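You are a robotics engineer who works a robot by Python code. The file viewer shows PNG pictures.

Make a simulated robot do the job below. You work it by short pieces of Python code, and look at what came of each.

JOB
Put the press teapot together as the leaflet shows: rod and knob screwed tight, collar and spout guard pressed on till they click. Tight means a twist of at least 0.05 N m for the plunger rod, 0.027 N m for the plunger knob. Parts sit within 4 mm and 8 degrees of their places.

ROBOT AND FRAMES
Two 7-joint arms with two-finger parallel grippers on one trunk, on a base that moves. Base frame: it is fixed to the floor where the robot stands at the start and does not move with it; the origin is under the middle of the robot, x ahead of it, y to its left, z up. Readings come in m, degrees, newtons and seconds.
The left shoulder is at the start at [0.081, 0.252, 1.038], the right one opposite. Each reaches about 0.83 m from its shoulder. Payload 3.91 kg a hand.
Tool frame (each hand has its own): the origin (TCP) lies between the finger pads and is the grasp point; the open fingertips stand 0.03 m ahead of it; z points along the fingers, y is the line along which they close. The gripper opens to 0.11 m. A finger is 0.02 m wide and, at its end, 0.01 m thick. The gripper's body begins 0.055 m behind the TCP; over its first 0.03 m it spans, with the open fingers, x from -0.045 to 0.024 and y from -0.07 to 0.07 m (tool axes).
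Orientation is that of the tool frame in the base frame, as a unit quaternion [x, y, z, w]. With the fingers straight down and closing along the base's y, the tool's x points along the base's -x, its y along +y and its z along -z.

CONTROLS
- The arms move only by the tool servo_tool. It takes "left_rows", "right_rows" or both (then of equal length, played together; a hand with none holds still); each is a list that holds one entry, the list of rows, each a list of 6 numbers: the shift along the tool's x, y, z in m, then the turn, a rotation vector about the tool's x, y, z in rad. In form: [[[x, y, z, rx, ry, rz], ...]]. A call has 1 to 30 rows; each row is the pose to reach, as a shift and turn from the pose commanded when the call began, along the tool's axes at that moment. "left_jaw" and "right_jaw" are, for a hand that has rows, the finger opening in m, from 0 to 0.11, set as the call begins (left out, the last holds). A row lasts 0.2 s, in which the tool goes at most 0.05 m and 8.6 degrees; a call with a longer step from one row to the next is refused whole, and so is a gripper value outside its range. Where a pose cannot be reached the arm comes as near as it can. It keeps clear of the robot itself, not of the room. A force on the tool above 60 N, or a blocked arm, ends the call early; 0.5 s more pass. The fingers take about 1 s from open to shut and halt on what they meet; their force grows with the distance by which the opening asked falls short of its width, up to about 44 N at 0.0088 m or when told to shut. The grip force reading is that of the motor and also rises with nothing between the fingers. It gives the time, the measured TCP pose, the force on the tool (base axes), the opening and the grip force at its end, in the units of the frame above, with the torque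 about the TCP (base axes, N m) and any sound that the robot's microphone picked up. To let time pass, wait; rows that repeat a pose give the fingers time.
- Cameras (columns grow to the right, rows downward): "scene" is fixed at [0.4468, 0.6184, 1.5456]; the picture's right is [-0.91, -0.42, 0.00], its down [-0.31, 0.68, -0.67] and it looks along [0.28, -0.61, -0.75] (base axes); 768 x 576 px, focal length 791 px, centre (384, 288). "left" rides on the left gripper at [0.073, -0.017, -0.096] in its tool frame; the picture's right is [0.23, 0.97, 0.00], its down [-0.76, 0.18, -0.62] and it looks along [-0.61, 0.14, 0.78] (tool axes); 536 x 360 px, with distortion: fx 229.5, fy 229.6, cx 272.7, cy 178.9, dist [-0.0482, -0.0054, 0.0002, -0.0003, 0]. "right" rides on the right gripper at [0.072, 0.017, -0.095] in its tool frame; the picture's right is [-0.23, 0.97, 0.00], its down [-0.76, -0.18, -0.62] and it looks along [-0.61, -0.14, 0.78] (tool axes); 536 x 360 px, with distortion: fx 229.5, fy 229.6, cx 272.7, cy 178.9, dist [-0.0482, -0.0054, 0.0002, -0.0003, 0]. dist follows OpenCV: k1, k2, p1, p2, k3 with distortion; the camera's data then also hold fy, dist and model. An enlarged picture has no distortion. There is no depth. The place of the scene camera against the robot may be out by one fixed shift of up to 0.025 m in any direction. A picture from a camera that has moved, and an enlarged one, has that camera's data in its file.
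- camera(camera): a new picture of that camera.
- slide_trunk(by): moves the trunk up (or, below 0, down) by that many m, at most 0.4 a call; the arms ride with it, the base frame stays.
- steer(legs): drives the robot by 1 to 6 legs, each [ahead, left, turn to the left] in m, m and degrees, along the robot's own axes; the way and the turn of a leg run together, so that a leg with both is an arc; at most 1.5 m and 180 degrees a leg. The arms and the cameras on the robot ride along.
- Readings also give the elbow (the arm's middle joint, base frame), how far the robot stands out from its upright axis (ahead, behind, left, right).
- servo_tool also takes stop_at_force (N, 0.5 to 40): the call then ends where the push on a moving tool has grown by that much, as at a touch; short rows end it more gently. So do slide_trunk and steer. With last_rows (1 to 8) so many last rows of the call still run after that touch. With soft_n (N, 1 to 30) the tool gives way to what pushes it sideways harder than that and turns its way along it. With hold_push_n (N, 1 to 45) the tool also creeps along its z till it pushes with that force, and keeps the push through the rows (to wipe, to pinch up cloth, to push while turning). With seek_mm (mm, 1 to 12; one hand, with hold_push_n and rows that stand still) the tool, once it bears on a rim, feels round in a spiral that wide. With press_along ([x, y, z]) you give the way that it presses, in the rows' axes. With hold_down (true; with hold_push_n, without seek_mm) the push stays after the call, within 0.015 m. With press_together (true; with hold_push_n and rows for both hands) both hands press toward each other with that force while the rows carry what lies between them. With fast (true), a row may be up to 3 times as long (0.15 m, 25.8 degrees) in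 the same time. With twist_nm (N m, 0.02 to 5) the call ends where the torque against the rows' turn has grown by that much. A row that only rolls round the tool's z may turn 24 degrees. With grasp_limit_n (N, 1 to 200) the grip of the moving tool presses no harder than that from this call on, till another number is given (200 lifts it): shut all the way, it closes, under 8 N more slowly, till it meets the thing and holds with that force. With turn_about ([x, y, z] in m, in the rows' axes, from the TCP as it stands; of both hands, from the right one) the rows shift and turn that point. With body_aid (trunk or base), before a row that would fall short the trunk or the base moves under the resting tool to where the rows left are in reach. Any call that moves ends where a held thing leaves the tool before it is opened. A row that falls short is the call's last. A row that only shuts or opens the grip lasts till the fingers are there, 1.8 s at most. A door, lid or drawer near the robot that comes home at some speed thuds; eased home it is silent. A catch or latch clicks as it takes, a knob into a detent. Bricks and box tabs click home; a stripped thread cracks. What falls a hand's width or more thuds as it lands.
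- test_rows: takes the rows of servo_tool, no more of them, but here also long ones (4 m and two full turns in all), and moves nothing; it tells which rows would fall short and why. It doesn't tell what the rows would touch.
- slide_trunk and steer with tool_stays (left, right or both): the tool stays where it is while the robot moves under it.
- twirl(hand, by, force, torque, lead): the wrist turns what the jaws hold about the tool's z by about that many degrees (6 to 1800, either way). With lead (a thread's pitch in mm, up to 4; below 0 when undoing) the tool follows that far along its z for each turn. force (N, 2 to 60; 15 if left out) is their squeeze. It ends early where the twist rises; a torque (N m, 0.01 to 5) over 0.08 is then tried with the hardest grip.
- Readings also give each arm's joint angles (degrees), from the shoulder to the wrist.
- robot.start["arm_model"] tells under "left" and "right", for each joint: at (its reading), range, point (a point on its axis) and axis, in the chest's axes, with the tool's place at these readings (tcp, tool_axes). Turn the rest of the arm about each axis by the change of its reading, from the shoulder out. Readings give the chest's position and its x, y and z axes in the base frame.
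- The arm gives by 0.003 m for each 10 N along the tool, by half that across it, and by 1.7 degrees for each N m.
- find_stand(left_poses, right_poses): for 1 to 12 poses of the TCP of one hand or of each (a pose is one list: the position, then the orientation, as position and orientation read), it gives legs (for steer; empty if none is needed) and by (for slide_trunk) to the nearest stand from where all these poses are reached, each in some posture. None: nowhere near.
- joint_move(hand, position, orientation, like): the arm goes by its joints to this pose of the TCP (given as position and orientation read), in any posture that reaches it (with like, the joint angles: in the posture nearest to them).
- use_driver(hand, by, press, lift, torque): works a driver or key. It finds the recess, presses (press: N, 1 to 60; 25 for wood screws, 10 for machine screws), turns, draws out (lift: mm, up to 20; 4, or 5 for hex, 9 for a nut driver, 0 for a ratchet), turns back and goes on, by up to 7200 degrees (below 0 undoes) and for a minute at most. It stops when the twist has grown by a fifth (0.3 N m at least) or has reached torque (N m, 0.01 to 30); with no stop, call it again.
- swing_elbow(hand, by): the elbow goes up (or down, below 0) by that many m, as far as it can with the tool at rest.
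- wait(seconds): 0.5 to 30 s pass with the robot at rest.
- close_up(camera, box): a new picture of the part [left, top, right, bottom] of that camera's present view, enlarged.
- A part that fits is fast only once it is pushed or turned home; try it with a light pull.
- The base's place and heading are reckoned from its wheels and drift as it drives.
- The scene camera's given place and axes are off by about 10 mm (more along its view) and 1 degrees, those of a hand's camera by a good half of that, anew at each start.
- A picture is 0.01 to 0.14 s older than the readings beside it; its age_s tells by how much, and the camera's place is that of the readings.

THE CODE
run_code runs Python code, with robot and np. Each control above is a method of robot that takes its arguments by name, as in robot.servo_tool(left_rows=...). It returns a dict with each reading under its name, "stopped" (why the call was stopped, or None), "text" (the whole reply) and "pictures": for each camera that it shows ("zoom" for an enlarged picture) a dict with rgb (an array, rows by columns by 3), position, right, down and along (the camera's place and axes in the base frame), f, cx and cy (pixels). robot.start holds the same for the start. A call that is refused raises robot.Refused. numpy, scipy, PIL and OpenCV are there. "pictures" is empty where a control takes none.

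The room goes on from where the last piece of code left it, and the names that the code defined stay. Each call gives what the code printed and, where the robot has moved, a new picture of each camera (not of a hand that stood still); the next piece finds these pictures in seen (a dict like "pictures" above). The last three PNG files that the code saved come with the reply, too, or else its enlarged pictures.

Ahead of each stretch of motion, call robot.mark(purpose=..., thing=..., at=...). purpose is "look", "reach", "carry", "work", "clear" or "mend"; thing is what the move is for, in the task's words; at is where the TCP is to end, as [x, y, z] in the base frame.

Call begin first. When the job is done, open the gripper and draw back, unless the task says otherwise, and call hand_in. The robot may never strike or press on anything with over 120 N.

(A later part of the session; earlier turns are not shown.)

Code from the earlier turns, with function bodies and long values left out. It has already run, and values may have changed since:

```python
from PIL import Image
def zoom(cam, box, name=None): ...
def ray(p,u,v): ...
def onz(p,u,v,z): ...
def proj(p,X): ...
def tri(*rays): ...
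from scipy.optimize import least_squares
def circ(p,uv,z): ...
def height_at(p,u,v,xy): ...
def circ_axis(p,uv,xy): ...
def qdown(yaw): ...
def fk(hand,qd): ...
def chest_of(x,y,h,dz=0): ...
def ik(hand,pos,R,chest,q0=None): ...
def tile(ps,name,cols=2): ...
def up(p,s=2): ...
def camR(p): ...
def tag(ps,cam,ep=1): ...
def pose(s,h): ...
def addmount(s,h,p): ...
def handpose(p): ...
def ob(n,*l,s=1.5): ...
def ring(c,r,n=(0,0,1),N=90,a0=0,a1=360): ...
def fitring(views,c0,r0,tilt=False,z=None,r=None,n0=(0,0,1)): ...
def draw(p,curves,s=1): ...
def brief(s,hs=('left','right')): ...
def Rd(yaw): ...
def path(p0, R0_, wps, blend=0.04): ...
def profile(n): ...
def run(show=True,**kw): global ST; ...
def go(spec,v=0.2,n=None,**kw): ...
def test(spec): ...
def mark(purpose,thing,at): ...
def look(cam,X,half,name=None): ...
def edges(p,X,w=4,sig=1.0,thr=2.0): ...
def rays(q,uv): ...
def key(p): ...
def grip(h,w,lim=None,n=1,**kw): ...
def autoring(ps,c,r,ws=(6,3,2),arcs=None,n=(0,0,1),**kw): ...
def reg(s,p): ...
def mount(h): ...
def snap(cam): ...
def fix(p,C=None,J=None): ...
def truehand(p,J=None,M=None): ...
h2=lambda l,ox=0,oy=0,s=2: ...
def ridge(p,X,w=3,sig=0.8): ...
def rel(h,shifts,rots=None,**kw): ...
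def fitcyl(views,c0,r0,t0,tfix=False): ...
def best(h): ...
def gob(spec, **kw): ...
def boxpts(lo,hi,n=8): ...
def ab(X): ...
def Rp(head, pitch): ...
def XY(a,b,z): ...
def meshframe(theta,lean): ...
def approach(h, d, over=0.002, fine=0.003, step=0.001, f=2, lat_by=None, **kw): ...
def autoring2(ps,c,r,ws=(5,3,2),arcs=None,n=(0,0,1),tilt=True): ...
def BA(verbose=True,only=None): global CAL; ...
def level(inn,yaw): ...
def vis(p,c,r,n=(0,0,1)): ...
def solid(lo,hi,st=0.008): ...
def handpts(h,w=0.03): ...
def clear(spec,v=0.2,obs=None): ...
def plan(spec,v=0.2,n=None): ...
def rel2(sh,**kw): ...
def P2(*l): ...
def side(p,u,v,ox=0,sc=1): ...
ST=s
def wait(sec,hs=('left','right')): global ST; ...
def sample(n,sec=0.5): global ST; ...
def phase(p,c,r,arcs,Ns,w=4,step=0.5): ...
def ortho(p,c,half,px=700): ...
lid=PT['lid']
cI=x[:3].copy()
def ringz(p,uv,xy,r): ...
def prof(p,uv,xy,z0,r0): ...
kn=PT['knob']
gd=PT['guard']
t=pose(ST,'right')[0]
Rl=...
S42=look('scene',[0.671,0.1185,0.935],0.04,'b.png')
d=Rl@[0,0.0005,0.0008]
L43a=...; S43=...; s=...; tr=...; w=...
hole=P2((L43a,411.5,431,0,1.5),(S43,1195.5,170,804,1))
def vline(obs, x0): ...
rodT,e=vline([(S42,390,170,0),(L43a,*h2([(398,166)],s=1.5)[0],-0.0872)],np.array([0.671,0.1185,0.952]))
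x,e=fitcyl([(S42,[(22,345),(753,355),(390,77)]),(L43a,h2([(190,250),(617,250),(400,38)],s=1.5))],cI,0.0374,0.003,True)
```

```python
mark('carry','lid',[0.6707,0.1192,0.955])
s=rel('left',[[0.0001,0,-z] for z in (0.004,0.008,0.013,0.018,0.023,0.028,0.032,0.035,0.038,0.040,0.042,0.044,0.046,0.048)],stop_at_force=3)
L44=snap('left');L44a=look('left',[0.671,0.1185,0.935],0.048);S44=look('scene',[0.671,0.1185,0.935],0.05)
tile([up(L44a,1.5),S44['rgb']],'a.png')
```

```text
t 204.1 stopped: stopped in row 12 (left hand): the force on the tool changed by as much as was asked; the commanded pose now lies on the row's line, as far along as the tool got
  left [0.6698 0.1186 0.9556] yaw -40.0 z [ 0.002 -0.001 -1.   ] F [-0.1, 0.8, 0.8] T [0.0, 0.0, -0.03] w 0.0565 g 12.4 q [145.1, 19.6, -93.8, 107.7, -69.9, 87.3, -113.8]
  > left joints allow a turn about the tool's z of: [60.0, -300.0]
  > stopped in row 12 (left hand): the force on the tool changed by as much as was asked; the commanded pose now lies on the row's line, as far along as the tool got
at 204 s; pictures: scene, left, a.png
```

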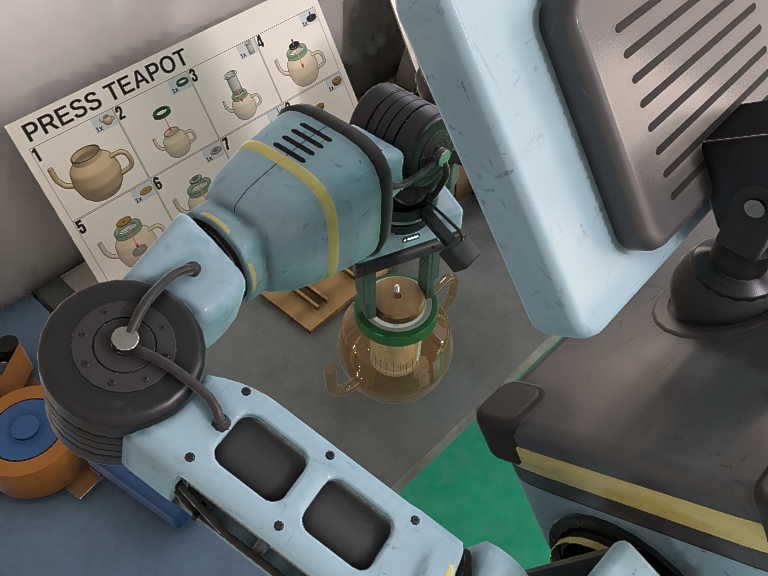

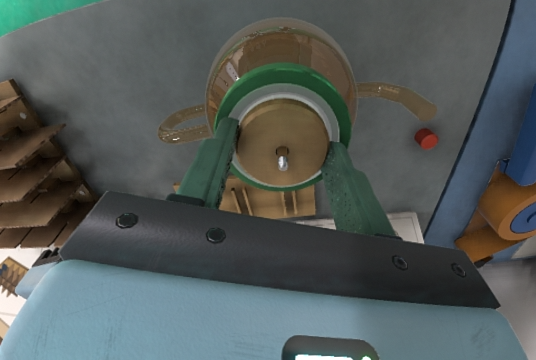

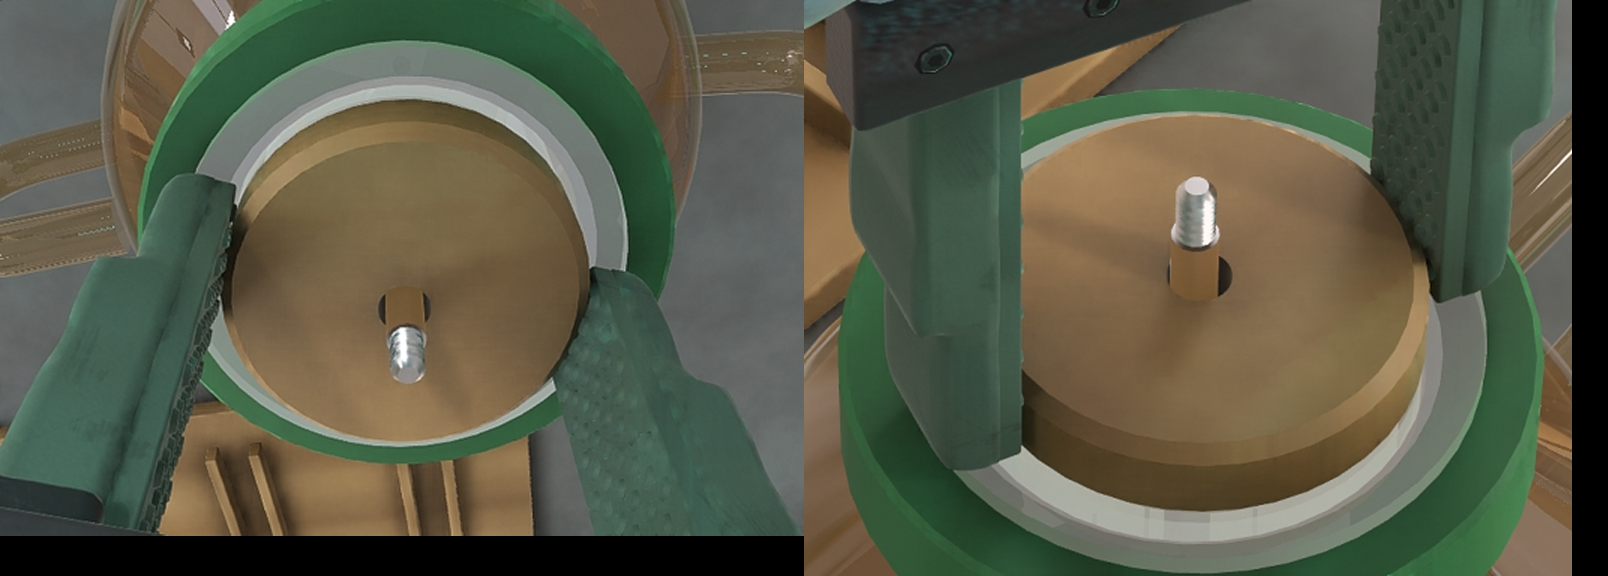

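```python
print('rod top',P2((L44a,408,372,0,1.5),(S44,1197,186,804,1)),'lid hole',P2((L44a,404.5,310,0,1.5),(S44,1199.5,276,804,1)))
R44=snap('right');R44a=look('right',kn,0.022)
c,r,n,e,_=autoring([R44a],kn,0.0087,ws=(14,6,3),z=kn[2]);t,R=truehand(R44);print(c,r,e,R.T@(c-t),t)
S44b=look('scene',kn+[0,0,0.01],0.035)
tp=t+np.array([[sx*0.0096,sy*0.0141,0.03] for sx in(-1,1) for sy in(-1,1)])@R.T
tile([draw(R44a,[ring(c,r,N=24)],1.4),draw(S44b,[tp,ring(kn,0.0087,N=24)])],'a.png')
```

```text
rod top (array([0.6705, 0.1192, 0.9529]), [0.0002758409135139159, 0.00027584091351401044]) lid hole (array([0.6699, 0.1195, 0.9367]), [5.7340781205597895e-05, 5.734078120547144e-05])
[ 0.7326 -0.142   0.8264] 0.009259904063374583 0.09519077025023706 [-0.0005  0.0021  0.0444] [ 0.7307 -0.1416  0.8708]
at 204 s; pictures: a.png
```

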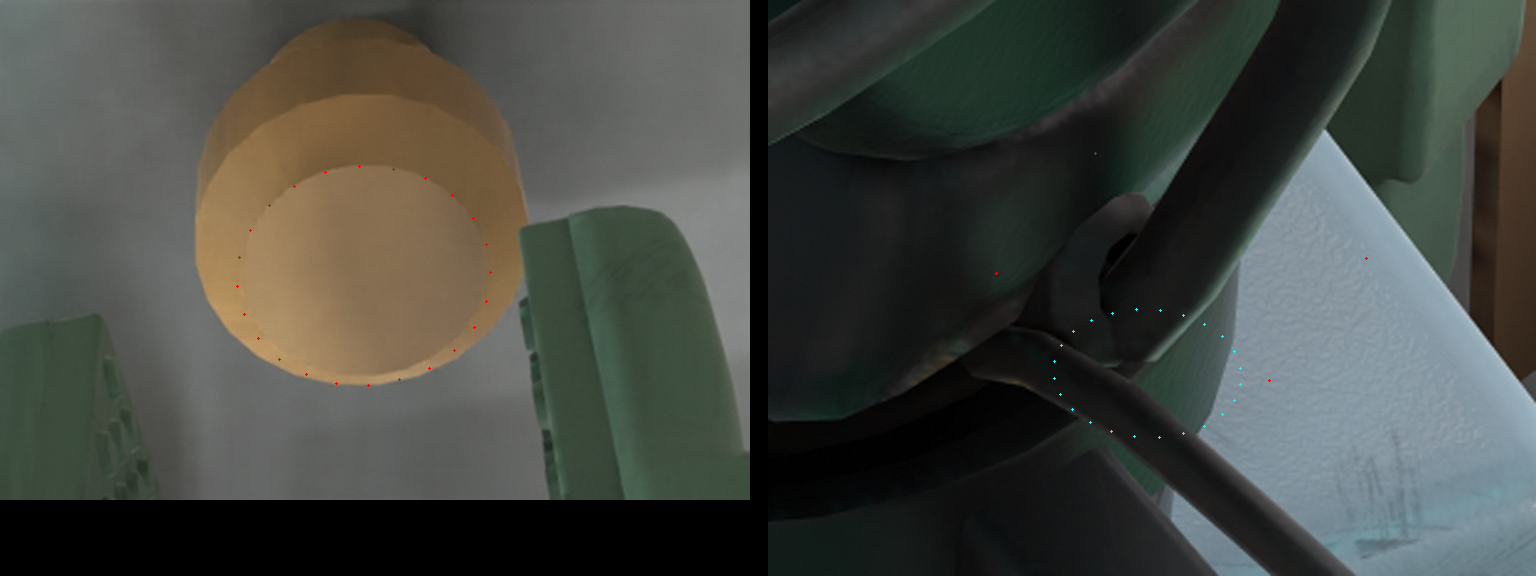

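```python
tl=pose(ST,'left')[0];gK=np.array([0.7326,-0.1418,0.838])
w={'left':[(tl+[0,0,0.055],Rd(-40),0.025),(np.r_[gd[:2],0.99],Rd(-30),0.06),(np.r_[gd[:2],0.865],Rd(-30))],'right':[(gK+[0,0,0.024],Rd(-95),0.004),(gK,Rd(-95))]}
clear(w,0.2);tr=robot.test_rows(**plan(w,0.2))['text'];print(tr)
if 'every row' in tr:
    mark('clear','lid',tl+[0,0,0.055])
    s=grip('left',0.066,show=False)
    mark('reach','plunger knob',gK)
    s=gob(w,v=0.2,right_jaw=0.036)
    R45=snap('right');R45a=look('right',kn,0.024);L45=snap('left');L45a=look('left',gd,0.022);S45=look('scene',kn,0.035,'b.png');S45p=look('scene',[0.671,0.1185,0.935],0.05,'c.png')
    t,R=truehand(R45)
    tile([draw(R45a,[t+ring([0,0,0.0116],0.009,N=24)@R.T,t+ring([0,0,0.037],0.008,N=24)@R.T],1.4),draw(L45a,[ring(gd,0.0085,N=24)],1.4)],'a.png')
```

```text
('left', 'pot') min 0.015 at row 1/13, end 0.051
('left forearm', 'pot') min 0.121 at row 13/13, end 0.121
('left', 'card') min 0.244 at row 1/13, end 0.383
('left forearm', 'card') min 0.319 at row 1/13, end 0.415
('right', 'pot') min 0.118 at row 13/13, end 0.118
('right forearm', 'pot') min 0.173 at row 13/13, end 0.173
('right', 'card') min 0.013 at row 13/13, end 0.013
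('right forearm', 'card') min 0.084 at row 13/13, end 0.084
hands min 0.123 at row 1/13, end 0.236
every row is in reach
t 207.7 stopped: None
  left [0.803  0.2558 0.8653] yaw -30.1 z [-0.004  0.001 -1.   ] F [0.4, -0.1, 0.2] T [0.01, 0.0, -0.04] w 0.0655 g 0.0 q [134.8, 43.7, -101.1, 107.1, -83.2, 84.5, -128.6]
  right [ 0.7337 -0.1416  0.8378] yaw -94.8 z [ 0.     0.006 -1.   ] F [-0.2, 0.4, 0.0] T [-0.01, 0.0, -0.03] w 0.0363 g 0.1 q [122.9, 36.5, -90.3, 90.0, -90.4, 89.0, -50.9]
  > left joints allow a turn about the tool's z of: [40.0, -300.0]
  > right joints allow a turn about the tool's z of: [220.0, -120.0]
at 208 s; pictures: scene, right, left, b.png, c.png, a.png
```

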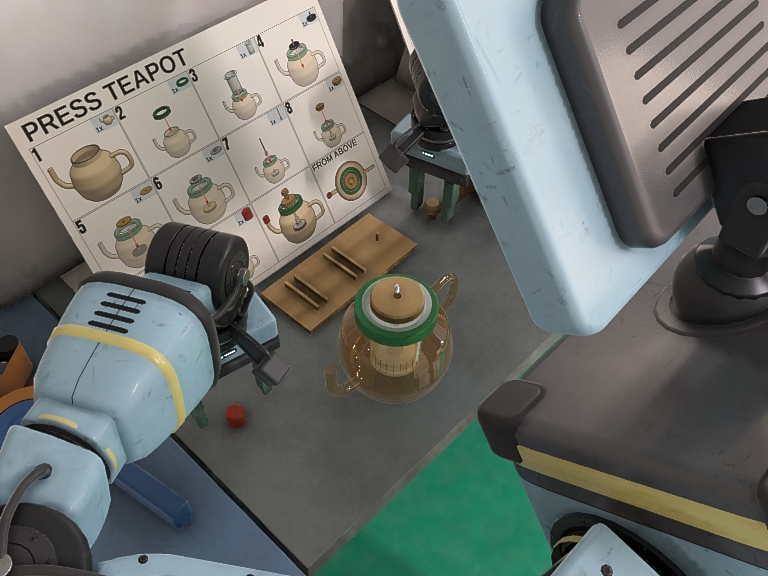

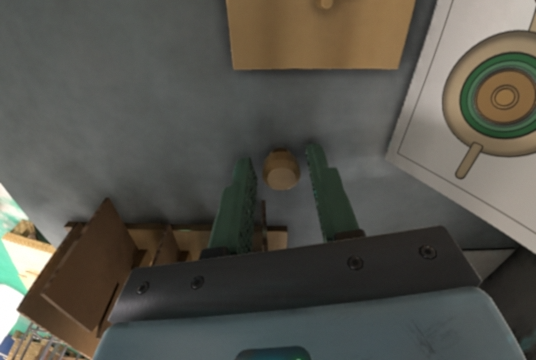

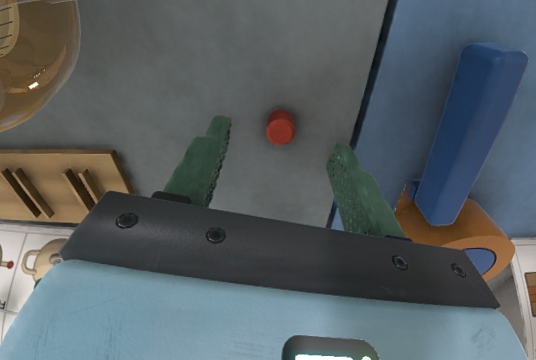

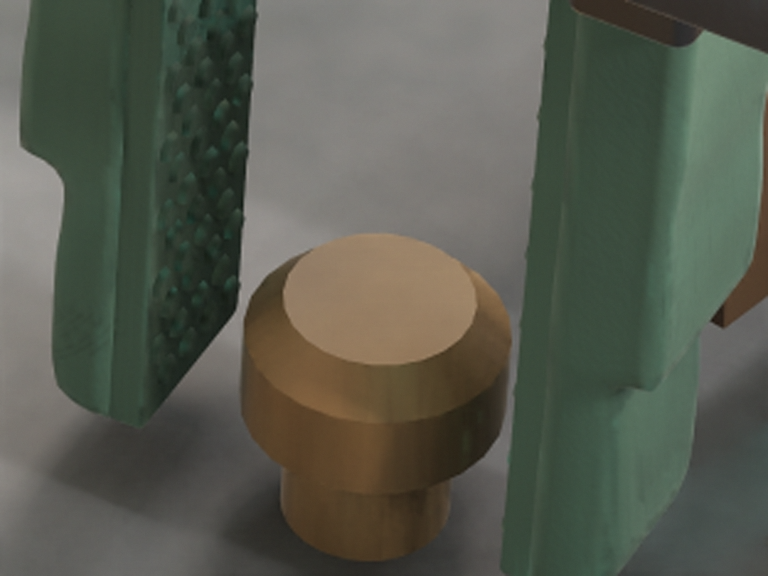

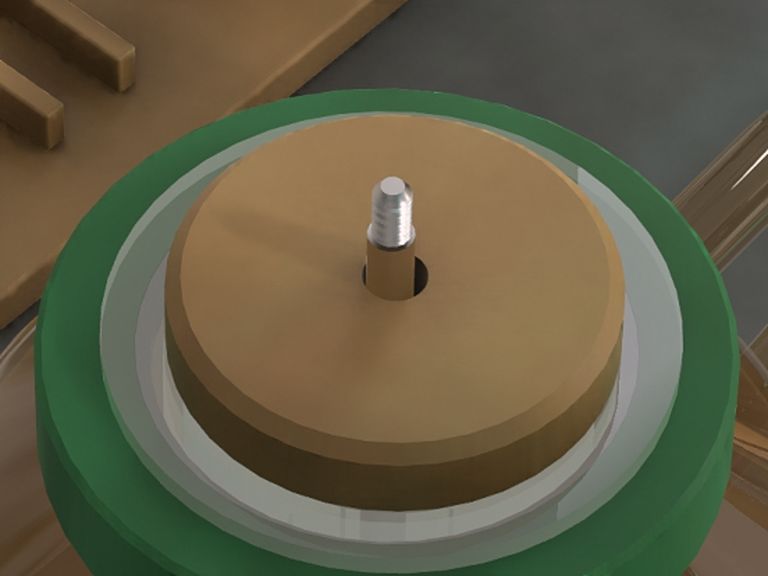

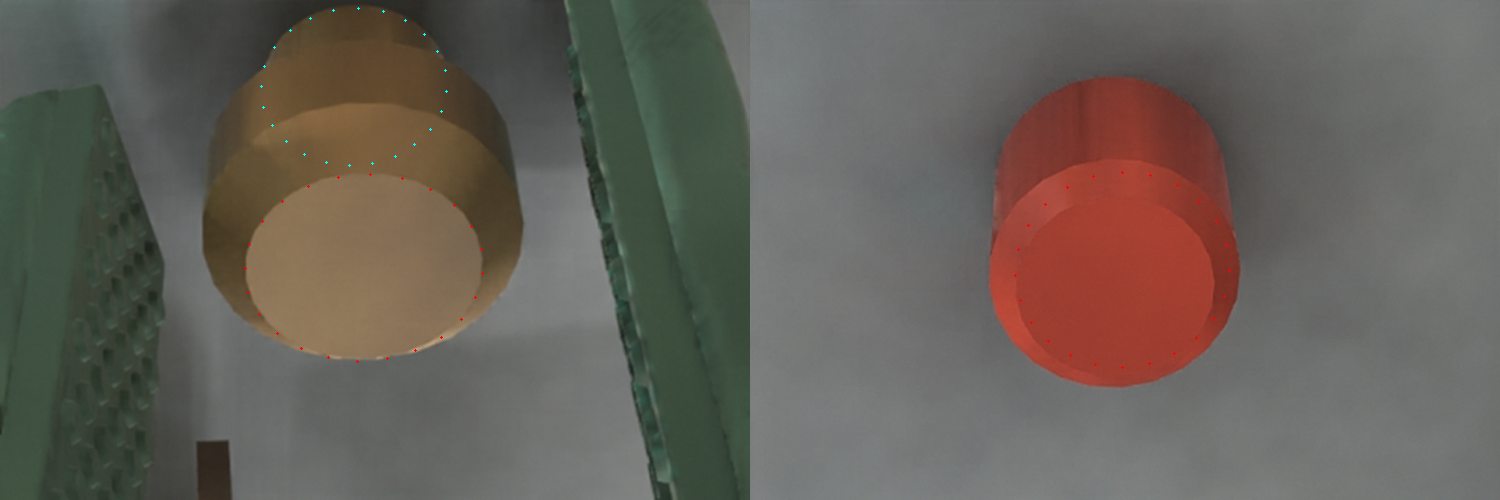

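```python
s=grip('right',0.018,lim=20)
rodT=np.array([0.6706,0.1192,0.9531])
if 0.023<s['right_gripper_width']<0.026:
    t=pose(ST,'right')[0];hov=rodT+[0,0,0.042]
    w={'right':[(np.r_[t[:2],1.01],Rd(-90),0.07),(np.r_[hov[:2],1.013],Rd(-30),0.018),(hov,Rd(-30))]}
    clear(w,0.2);tr=robot.test_rows(**plan(w,0.2))['text'];print(tr)
    if 'every row' in tr:
        mark('carry','plunger knob',rodT+[0,0,0.031])
        s=gob(w,v=0.2)
        R46=snap('right');R46a=look('right',rodT+[0,0,0.008],0.028);S46=look('scene',rodT+[0,0,0.008],0.035)
        t,R=truehand(R46);cs=[t+ring([0,0,0.0116],0.009,N=24)@R.T,t+ring([0,0,0.037],0.008,N=24)@R.T,rodT-np.outer(np.arange(0,0.018,0.002),[0,0,1])]
        tile([draw(R46a,cs,1.5),draw(S46,cs)],'a.png')
```

```text
t 208.7 stopped: None
  right [ 0.7338 -0.1415  0.8378] yaw -94.8 z [ 0.     0.006 -1.   ] F [0.6, 0.5, -0.1] T [0.0, -0.02, 0.03] w 0.0237 g 17.0 q [122.9, 36.5, -90.3, 90.0, -90.4, 89.0, -50.9]
  > right joints allow a turn about the tool's z of: [220.0, -120.0]
('right', 'pot') min 0.043 at row 19/19, end 0.043
('right forearm', 'pot') min 0.177 at row 1/19, end 0.184
('right', 'card') min 0.018 at row 1/19, end 0.254
('right forearm', 'card') min 0.089 at row 1/19, end 0.172
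hands min 0.078 at row 18/19, end 0.078
every row is in reach
t 213.0 stopped: None
  right [0.6701 0.1211 0.9927] yaw -30.0 z [-0.001 -0.004 -1.   ] F [0.5, -0.3, -0.4] T [-0.03, 0.0, 0.04] w 0.0236 g 16.9 q [139.1, 8.0, -81.1, 96.2, -73.6, 99.2, -78.5]
  > right joints allow a turn about the tool's z of: [260.0, -90.0]
at 213 s; pictures: scene, right, a.png
```

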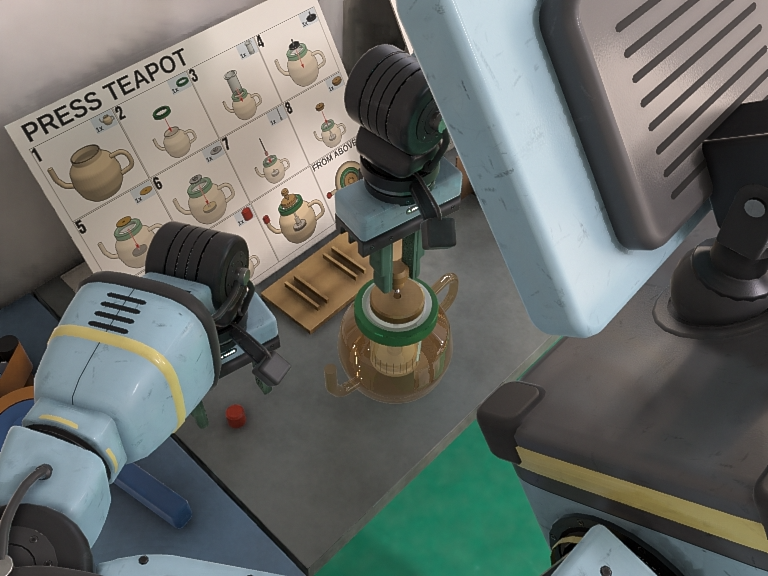

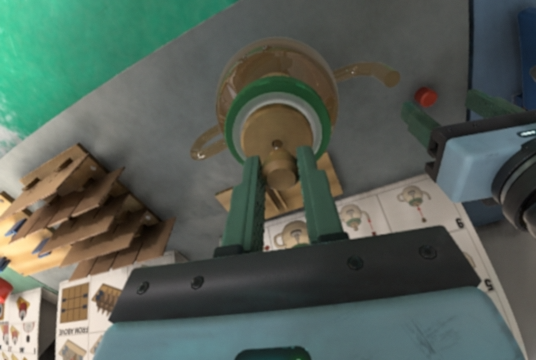

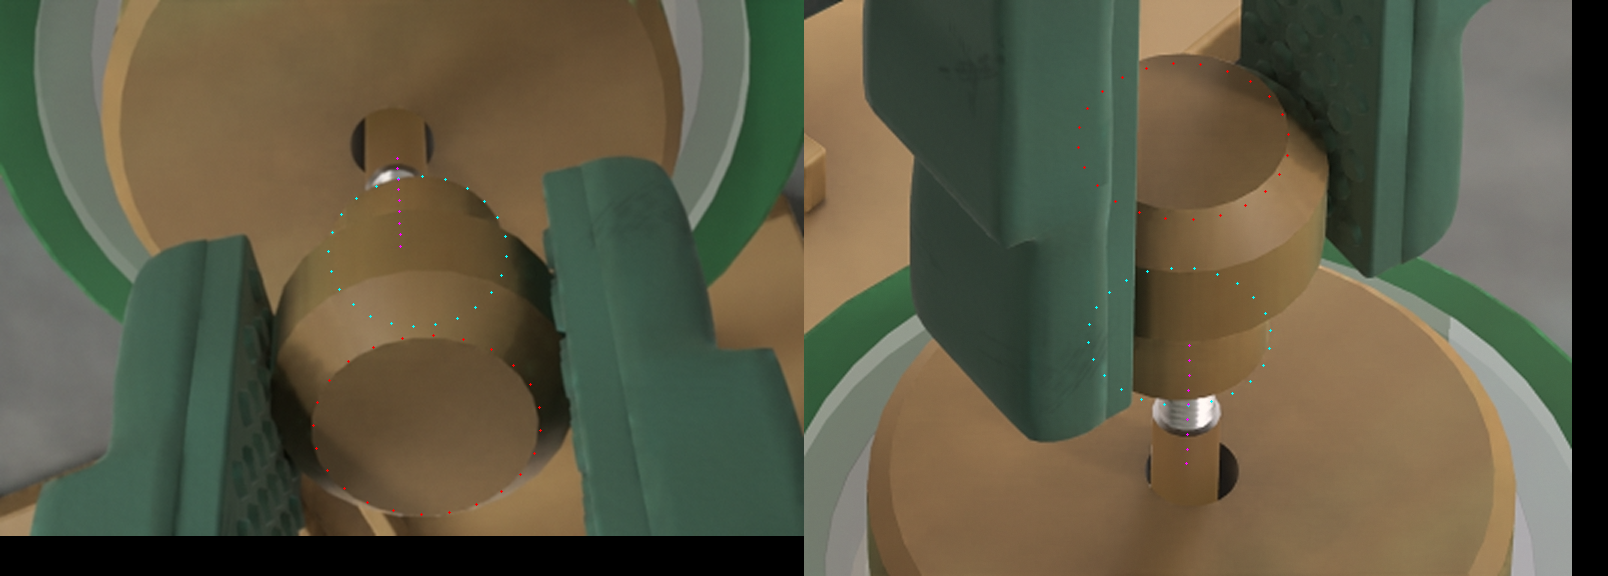

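```python
kt=fitring([(R46a,h2([(313,430),(425,338),(538,425),(425,513)],s=1.5)),(S46,h2([(1187,54),(1288,130),(1185,210),(1140,62),(1140,201)],804,0,1))],t-[0,0,0.0116],0.009);print(kt)
kb=fitring([(R46a,h2([(415,176),(335,222),(499,220)],s=1.5)),(S46,h2([(1180,399),(1266,348),(1134,388),(1235,383)],804,0,1))],t-[0,0,0.037],0.008,r=0.008,z=kt[0][2]-0.0253);print(kb)
lh=P2((R46a,392,144,0,1.5),(S46,1192,470.5,804,1));print(lh)
rs_=P2((R46a,397.5,194,0,1.5),(S46,1186.5,410,804,1));print('rod shoulder',rs_)
print(rs_[0]-kb[0],lh[0]+[0.0006,-0.0003,0]-kb[0])
```

```text
(array([0.6705, 0.1213, 0.9828]), np.float64(0.008883220804718121), array([0., 0., 1.]), 0.18014422151977488)
(array([0.6705, 0.1214, 0.9575]), 0.008, array([0., 0., 1.]), 0.2697777141476782)
(array([0.6696, 0.1196, 0.9367]), [0.00030905341583578795, 0.0003090534158355347])
rod shoulder (array([0.6706, 0.1191, 0.9441]), [0.000147598738171003, 0.00014759873817106697])
[ 0.0001 -0.0023 -0.0134] [-0.0003 -0.0021 -0.0208]
at 213 s; pictures: none, as the robot has not moved
```

```python
mark('carry','plunger knob',rodT+[0,0,0.031])
s=rel('right',[[0,-0.0016,-0.001],[0,-0.0022,-0.0025]]+[[0,-0.0022,-z] for z in np.arange(0.004,0.0161,0.0015)],stop_at_force=3)
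R47=snap('right');R47a=look('right',rodT+[0,0,0.004],0.028);S47=look('scene',rodT+[0,0,0.008],0.035)
tile([up(R47a,1.5),S47['rgb']],'a.png')
def knobtop(ps,c0,arcs=None):
    c,r,n,e,vs=autoring(ps,c0,0.0089,ws=(8,4,3),arcs=arcs);return c,r,e
t,R=truehand(R47);print(t)
```

```text
t 215.4 stopped: stopped in row 10 (right hand): the force on the tool changed by as much as was asked; the commanded pose now lies on the row's line, as far along as the tool got
  right [0.6708 0.1171 0.9833] yaw -30.0 z [-0.001 -0.004 -1.   ] F [-0.2, 0.5, 0.5] T [0.0, -0.02, 0.03] w 0.0236 g 16.3 q [138.1, 8.6, -81.7, 97.2, -74.6, 98.6, -78.5]
  > right joints allow a turn about the tool's z of: [260.0, -90.0]
  > stopped in row 10 (right hand): the force on the tool changed by as much as was asked; the commanded pose now lies on the row's line, as far along as the tool got
[0.6715 0.1175 0.9827]
at 215 s; pictures: scene, right, a.png
```

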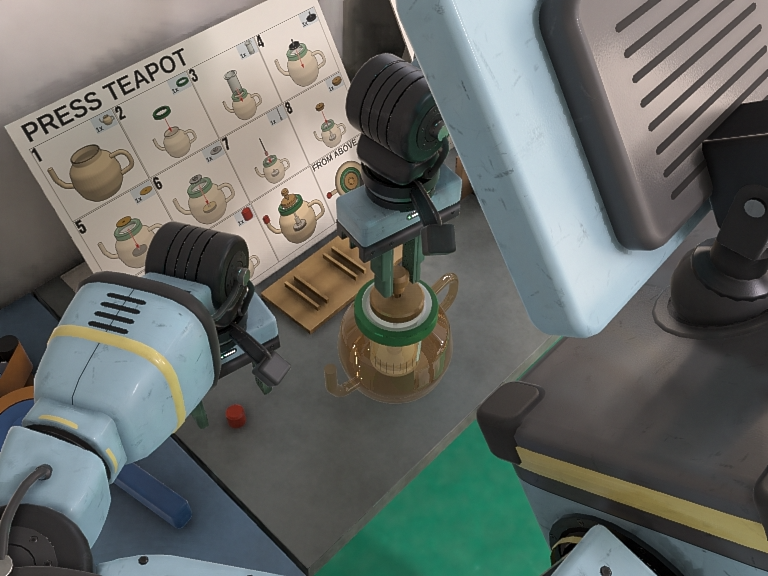

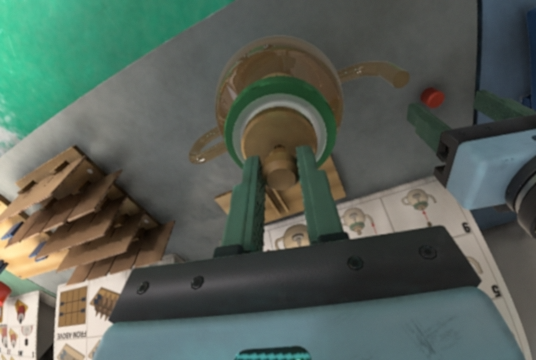

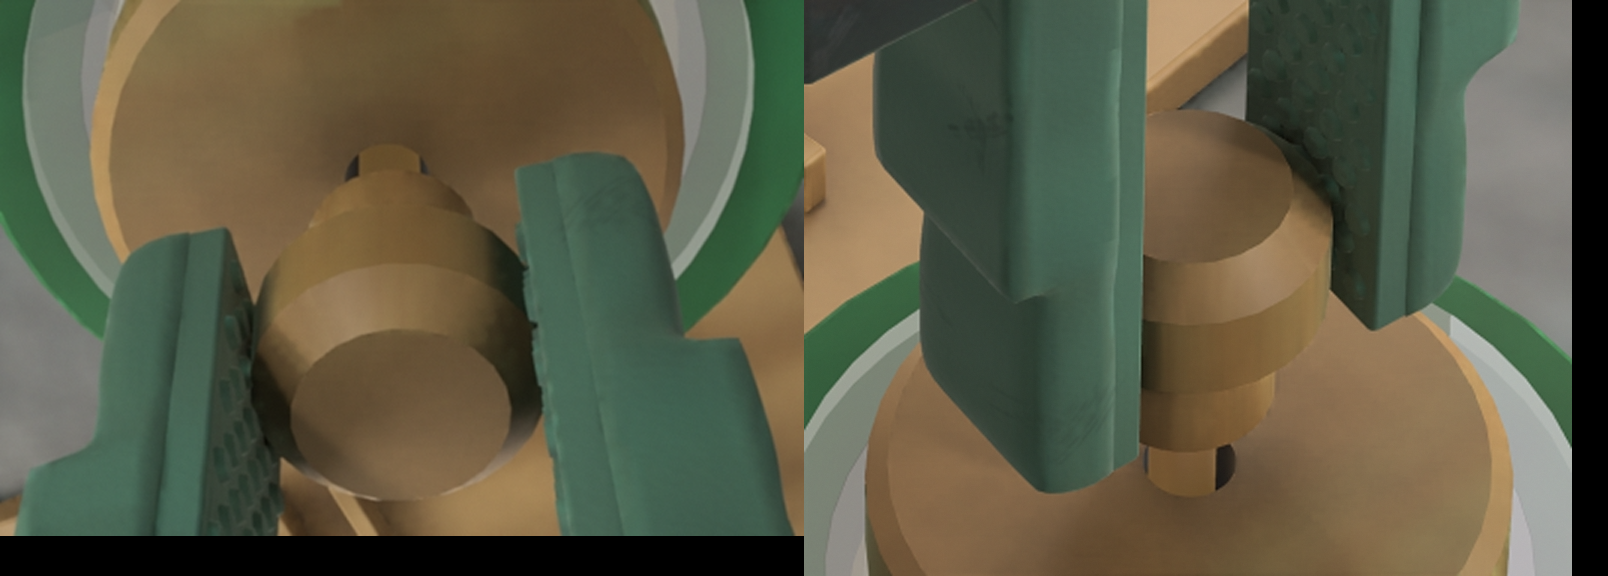

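```python
def rollrows(deg,mx=23.5):
    n=2
    while np.diff(np.r_[0,rprof(n)]).max()*abs(deg)>mx: n+=1
    return [[[0,0,0,0,0,float(np.radians(deg*f))] for f in rprof(n)]]
def rprof(n):
    w=np.ones(n);w[0]=w[-1]=0.55;return np.cumsum(w)/w.sum()
def gap():
    # height of the knob's top over the lid's top, from the right camera alone
    p=snap('right');t,R=truehand(p);a=look('right',[0.670,0.119,0.948],0.036)
    yaw=np.degrees(np.arctan2(-R[0,1],R[1,1]));cd=yaw+180-13
    l,_,e,_=autoring2([a],[t[0],t[1],0.9367],0.027,ws=(9,5,3,2),tilt=False,arcs=[[(cd-105,cd+105)]])
    k,_,e2,_=autoring2([a],t+R@[0,0,KZ],0.0089,ws=(9,5,3,2),tilt=False,arcs=[[(cd-130,cd+130)]])
    k2=autoring2([a],k,0.0089,ws=(2,),tilt=False,arcs=[[(cd-130,cd+130)]])[0]
    o=fix(a)['position'];d=k2-o;kk=o+d*((l-o)[:2]@d[:2])/(d[:2]@d[:2])
    print('lid in tool',R.T@(l-t),round(e,2),'knob in tool',R.T@(k-t),round(e2,2),'knob-lid %.4f  on axis %.4f'%(k[2]-l[2],kk[2]-l[2]))
    return a,l,k
KZ=0.0116
a0,l0,k0=gap()
mark('work','plunger knob',rodT+[0,0,0.027])
s=run(right_rows=rollrows(250),hold_push_n=4,twist_nm=0.045)
a1,l1,k1=gap();S48=look('scene',rodT+[0,0,0.008],0.035)
tile([draw(a0,[ring(l0,0.027,N=30),ring(k0,0.0089,N=16)],1.4),draw(a1,[ring(l1,0.027,N=30),ring(k1,0.0089,N=16)],1.4)],'a.png')
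```

```text
lid in tool [0.0023 0.0005 0.0433] 0.13 knob in tool [ 0.0005 -0.0001  0.0107] 0.04 knob-lid 0.0327  on axis 0.0350
t 218.9 stopped: None
  right [0.6713 0.1171 0.9819] yaw 79.4 z [ 0.001 -0.002 -1.   ] F [0.4, -0.4, 5.1] T [0.04, 0.0, 0.01] w 0.0236 g 16.5 q [159.3, 7.5, -105.4, 97.2, -55.4, 77.7, 162.3]
  > right joints allow a turn about the tool's z of: [10.0, -340.0]
lid in tool [0.002  0.0003 0.0412] 0.13 knob in tool [ 0.0002 -0.0001  0.0108] 0.04 knob-lid 0.0304  on axis 0.0328
at 219 s; pictures: scene, right, a.png
```

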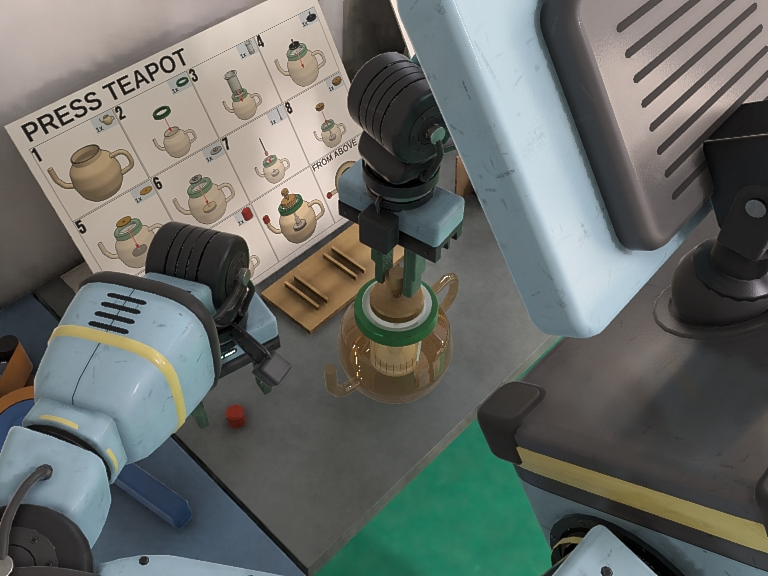

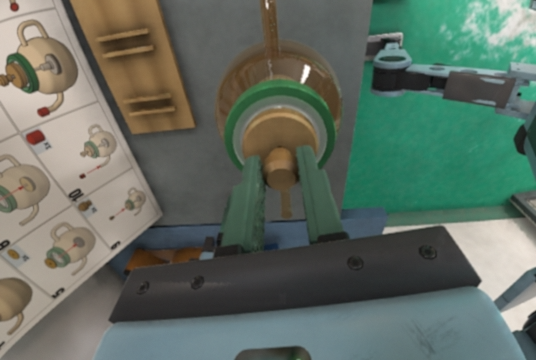

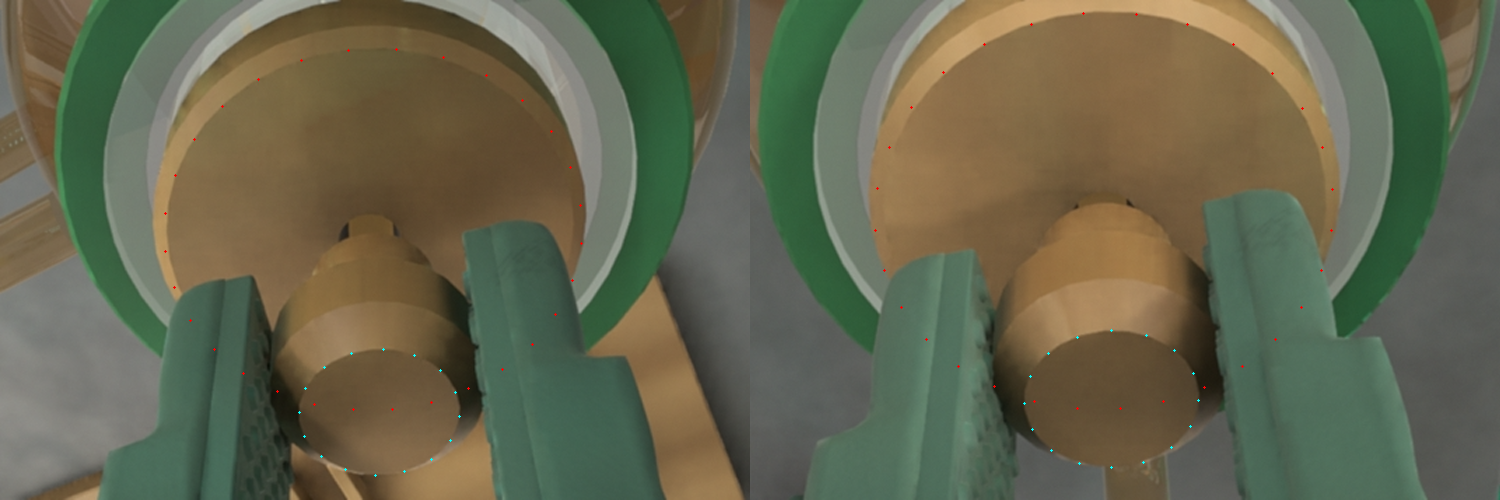

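```python
def back(deg,up_=0.0012):
    rows=[[0,0,-up_,0,0,0],[0,0,-up_,0,0,0]]+[[0,0,-up_,0,0,r[5]] for r in rollrows(-deg)[0]]
    return run(right_rows=[rows],right_jaw=0.033)
s=back(320)
a2,l2,k2=gap();S49=look('scene',rodT+[0,0,0.008],0.035)
s=grip('right',0.018,lim=20,show=False)
s=run(right_rows=rollrows(320),hold_push_n=4,twist_nm=0.045)
a3,l3,k3=gap();S50=look('scene',rodT+[0,0,0.008],0.035)
tile([S48,S50],'a.png');Image.fromarray(S49['rgb']).save('b.png')
```

```text
t 222.6 stopped: None
  right [0.6707 0.117  0.9826] yaw 39.9 z [ 0.001 -0.002 -1.   ] F [0.6, -0.7, 0.5] T [-0.01, 0.01, 0.0] w 0.0327 g 0.1 q [135.6, 8.3, -79.1, 97.4, -76.7, 100.9, -147.7]
  > right joints allow a turn about the tool's z of: [330.0, -20.0]
lid in tool [ 0.0004 -0.      0.0464] 0.03 knob in tool [ 0.0018 -0.0006  0.0099] 0.04 knob-lid 0.0365  on axis 0.0349
t 227.7 stopped: None
  right [0.6699 0.1184 0.9832] yaw 79.8 z [-0.    -0.003 -1.   ] F [0.1, 0.2, 4.0] T [-0.02, -0.03, 0.02] w 0.0238 g 17.0 q [161.4, 6.8, -107.7, 97.5, -53.6, 75.7, 160.9]
  > right joints allow a turn about the tool's z of: [10.0, -340.0]
lid in tool [ 0.0002 -0.0003  0.0458] 0.04 knob in tool [ 0.0019 -0.0001  0.0102] 0.03 knob-lid 0.0357  on axis 0.0334
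at 228 s; pictures: scene, a.png, b.png
```

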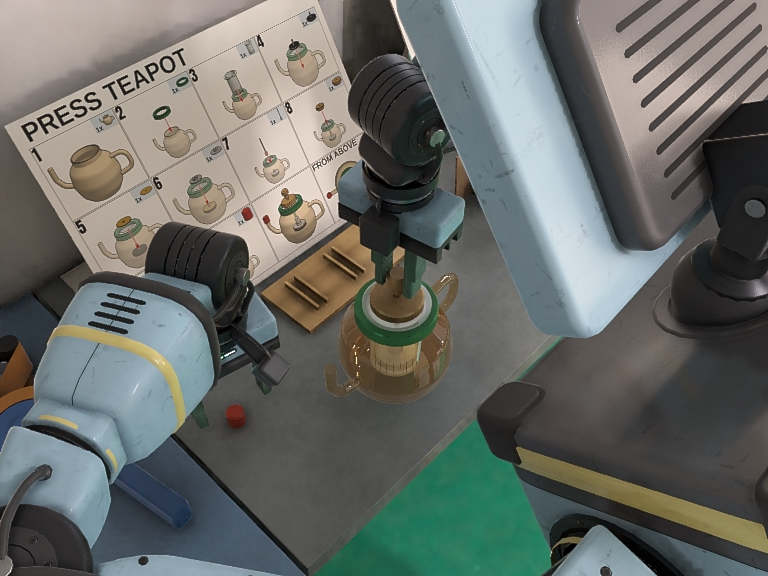

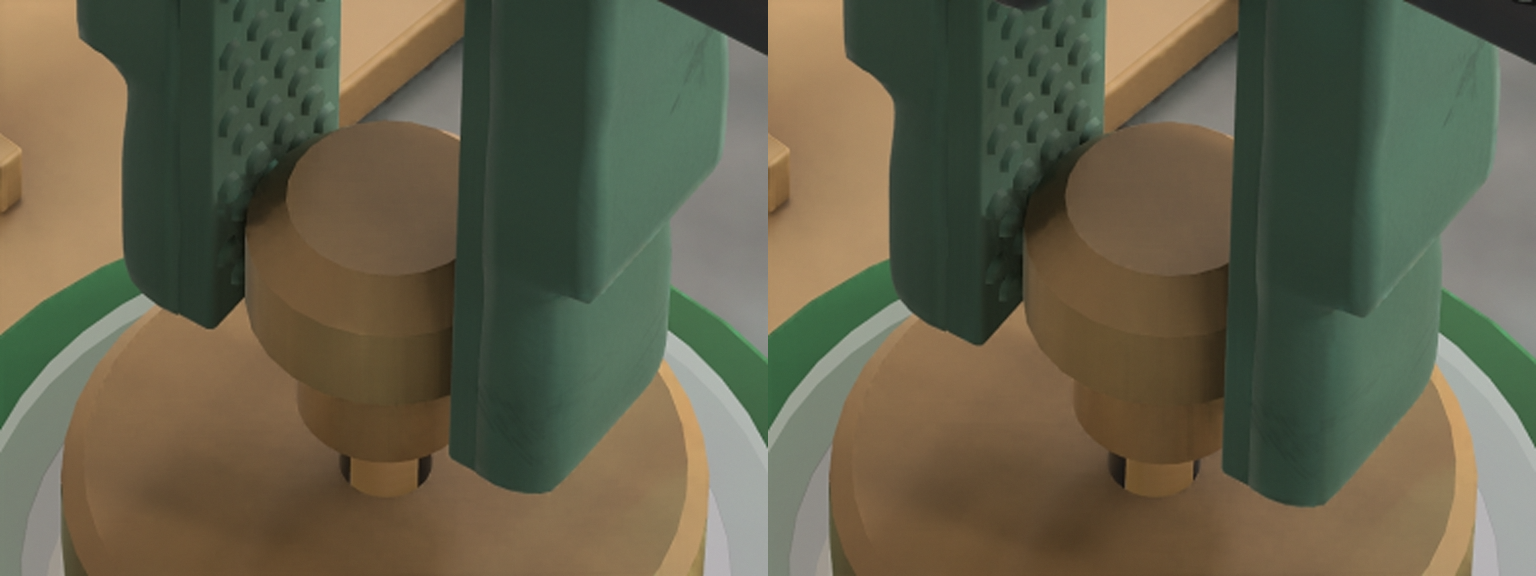

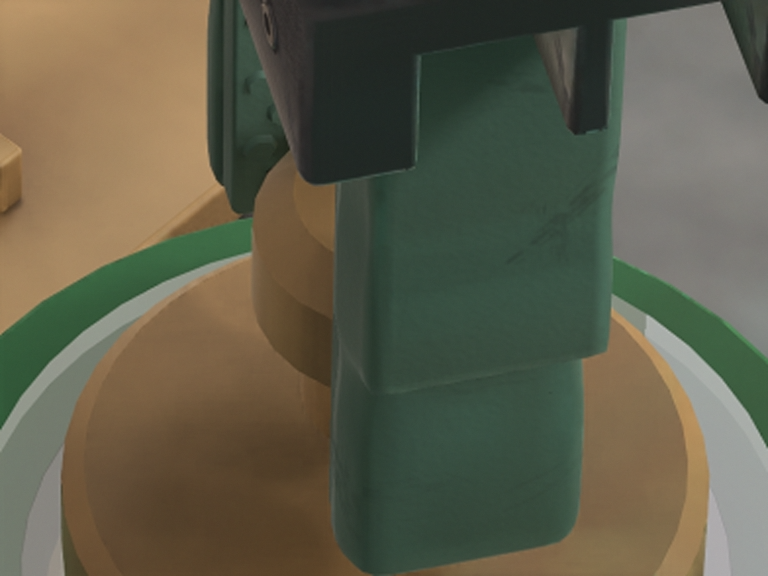

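```python
def gap():
    p=snap('right');t,R=truehand(p);a=look('right',[0.670,0.119,0.946],0.038)
    yaw=np.degrees(np.arctan2(-R[0,1],R[1,1]));cd=yaw+180-13;best_=None
    for dx in (-0.001,0,0.001):
        for dy in (-0.001,0,0.001):
            try: l,_,e,_=autoring2([a],t+R@[dx,dy,LZ],0.027,ws=(4,3,2),tilt=False,arcs=[[(cd-105,cd+105)]])
            except Exception: continue
            if best_ is None or e<best_[1]: best_=(l,e)
    l,e=best_
    k,_,e2,_=autoring2([a],t+R@[0.001,0,KZ],0.0089,ws=(12,6,3,2),tilt=False,arcs=[[(cd-130,cd+130)]])
    print('lid in tool',R.T@(l-t),round(e,2),'knob in tool',R.T@(k-t),round(e2,2),'knob-lid %.4f'%(k[2]-l[2]))
    return a,R.T@(l-t),R.T@(k-t)
LZ=0.0455;KZ=0.0105
def stroke(push=4,tw=0.045,deg=320):
    s=back(deg,0.001)
    a,l,k=gap();d=np.clip([k[0]-0.0004,k[1]],-0.0015,0.0015)*0.8
    run(right_rows=[[[float(d[0]),float(d[1]),0,0,0,0]]*2],right_jaw=0.018,grasp_limit_n=20,show=False)
    s=run(right_rows=rollrows(deg),hold_push_n=push,twist_nm=tw)
    gap();return s,look('scene',rodT+[0,0,0.008],0.035)
s,S51=stroke()
if not s['stopped']: s,S52=stroke()
else: S52=S51
tile([S51,S52],'a.png')
```

```text
t 231.5 stopped: None
  right [0.67   0.1185 0.9831] yaw 40.1 z [ 0.002 -0.006 -1.   ] F [0.2, 0.5, 0.5] T [-0.02, 0.01, -0.03] w 0.0329 g 0.0 q [135.5, 8.3, -79.1, 97.5, -76.9, 100.9, -147.8]
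  > right joints allow a turn about the tool's z of: [330.0, -20.0]
lid in tool [0.0075 0.0038 0.0304] 0.02 knob in tool [ 0.0015 -0.0002  0.0105] 0.03 knob-lid 0.0199
t 236.8 stopped: None
  right [0.6705 0.1174 0.9813] yaw 79.3 z [ 0.001 -0.002 -1.   ] F [0.5, 0.5, 3.1] T [0.03, 0.04, 0.0] w 0.0234 g 17.4 q [161.1, 7.0, -107.6, 97.7, -53.8, 75.7, 161.4]
  > right joints allow a turn about the tool's z of: [10.0, -340.0]
lid in tool [-0.0002 -0.0005  0.0451] 0.03 knob in tool [ 0.0014 -0.0001  0.0099] 0.04 knob-lid 0.0352
t 240.7 stopped: None
  right [0.6706 0.1178 0.9809] yaw 40.2 z [-0.004 -0.008 -1.   ] F [0.6, -0.6, 0.4] T [0.05, 0.01, 0.04] w 0.0335 g 0.1 q [135.2, 8.2, -79.2, 97.4, -76.9, 101.1, -148.0]
  > right joints allow a turn about the tool's z of: [330.0, -20.0]
lid in tool [-0.0003 -0.0005  0.0451] 0.03 knob in tool [ 0.0015 -0.0007  0.0098] 0.03 knob-lid 0.0354
t 244.8 stopped: stopped in row 11 (right hand): the torque grew by the amount asked; the commanded pose is now the measured one
  right [0.6699 0.1177 0.9807] yaw -177.4 z [-0.002 -0.    -1.   ] F [0.1, 0.4, 0.4] T [0.08, -0.02, 0.0] w 0.0235 g 17.4 q [148.8, 9.5, -94.2, 98.0, -65.4, 86.9, 65.1]
  > right joints allow a turn about the tool's z of: [120.0, -240.0]
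  > stopped in row 11 (right hand): the torque grew by the amount asked; the commanded pose is now the measured one
lid in tool [ 0.0011 -0.0001  0.0441] 0.02 knob in tool [ 0.0004 -0.0002  0.0091] 0.04 knob-lid 0.0349
at 245 s; pictures: scene, right, a.png
```

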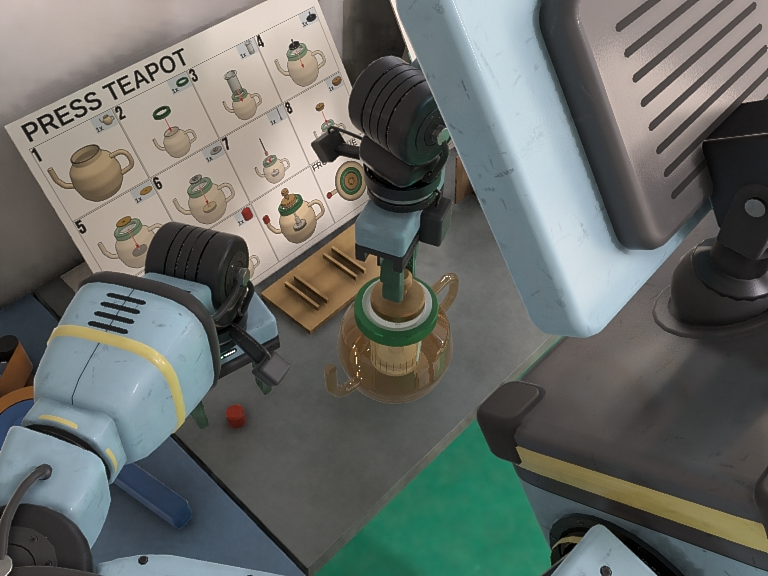

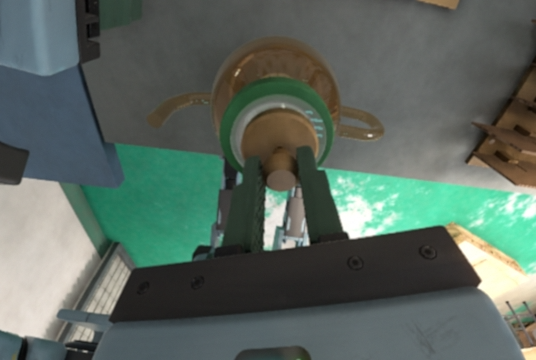

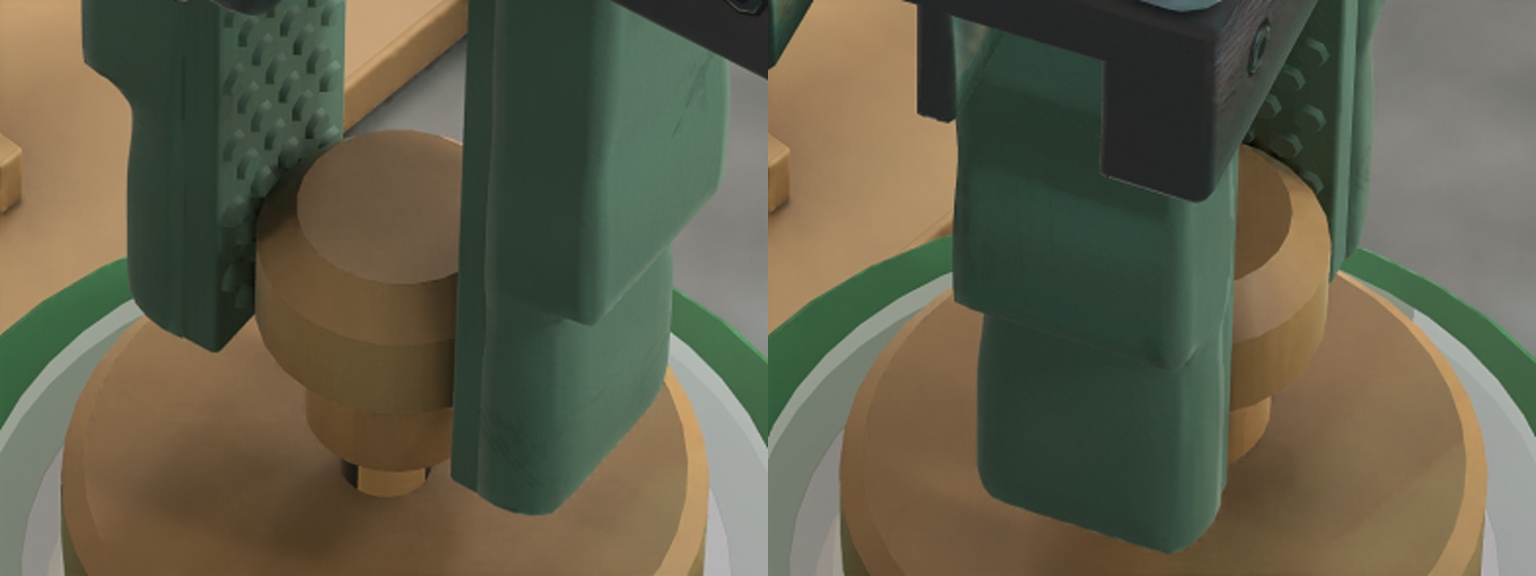

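```python
s=run(right_rows=[[[0,0,0,0,0,float(np.radians(a))] for a in np.r_[0,0,np.arange(10,101,10)]]],hold_push_n=5,twist_nm=0.045)
a,l,k=gap();S53=look('scene',rodT+[0,0,0.008],0.035)
tile([up(a,1.4),S53['rgb']],'a.png')
```

```text
t 246.1 stopped: stopped in row 4 (right hand): the torque grew by the amount asked; the commanded pose is now the measured one
  right [0.6702 0.1175 0.9806] yaw 179.2 z [ 0. -0. -1.] F [0.0, 1.0, 0.9] T [0.0, 0.01, -0.01] w 0.0235 g 17.1 q [148.8, 9.6, -94.2, 98.0, -65.5, 86.8, 68.3]
  > right joints allow a turn about the tool's z of: [110.0, -240.0]
  > stopped in row 4 (right hand): the torque grew by the amount asked; the commanded pose is now the measured one
lid in tool [ 0.0006 -0.0002  0.0441] 0.03 knob in tool [ 0.0003 -0.0002  0.0094] 0.03 knob-lid 0.0347
at 246 s; pictures: scene, right, a.png
```

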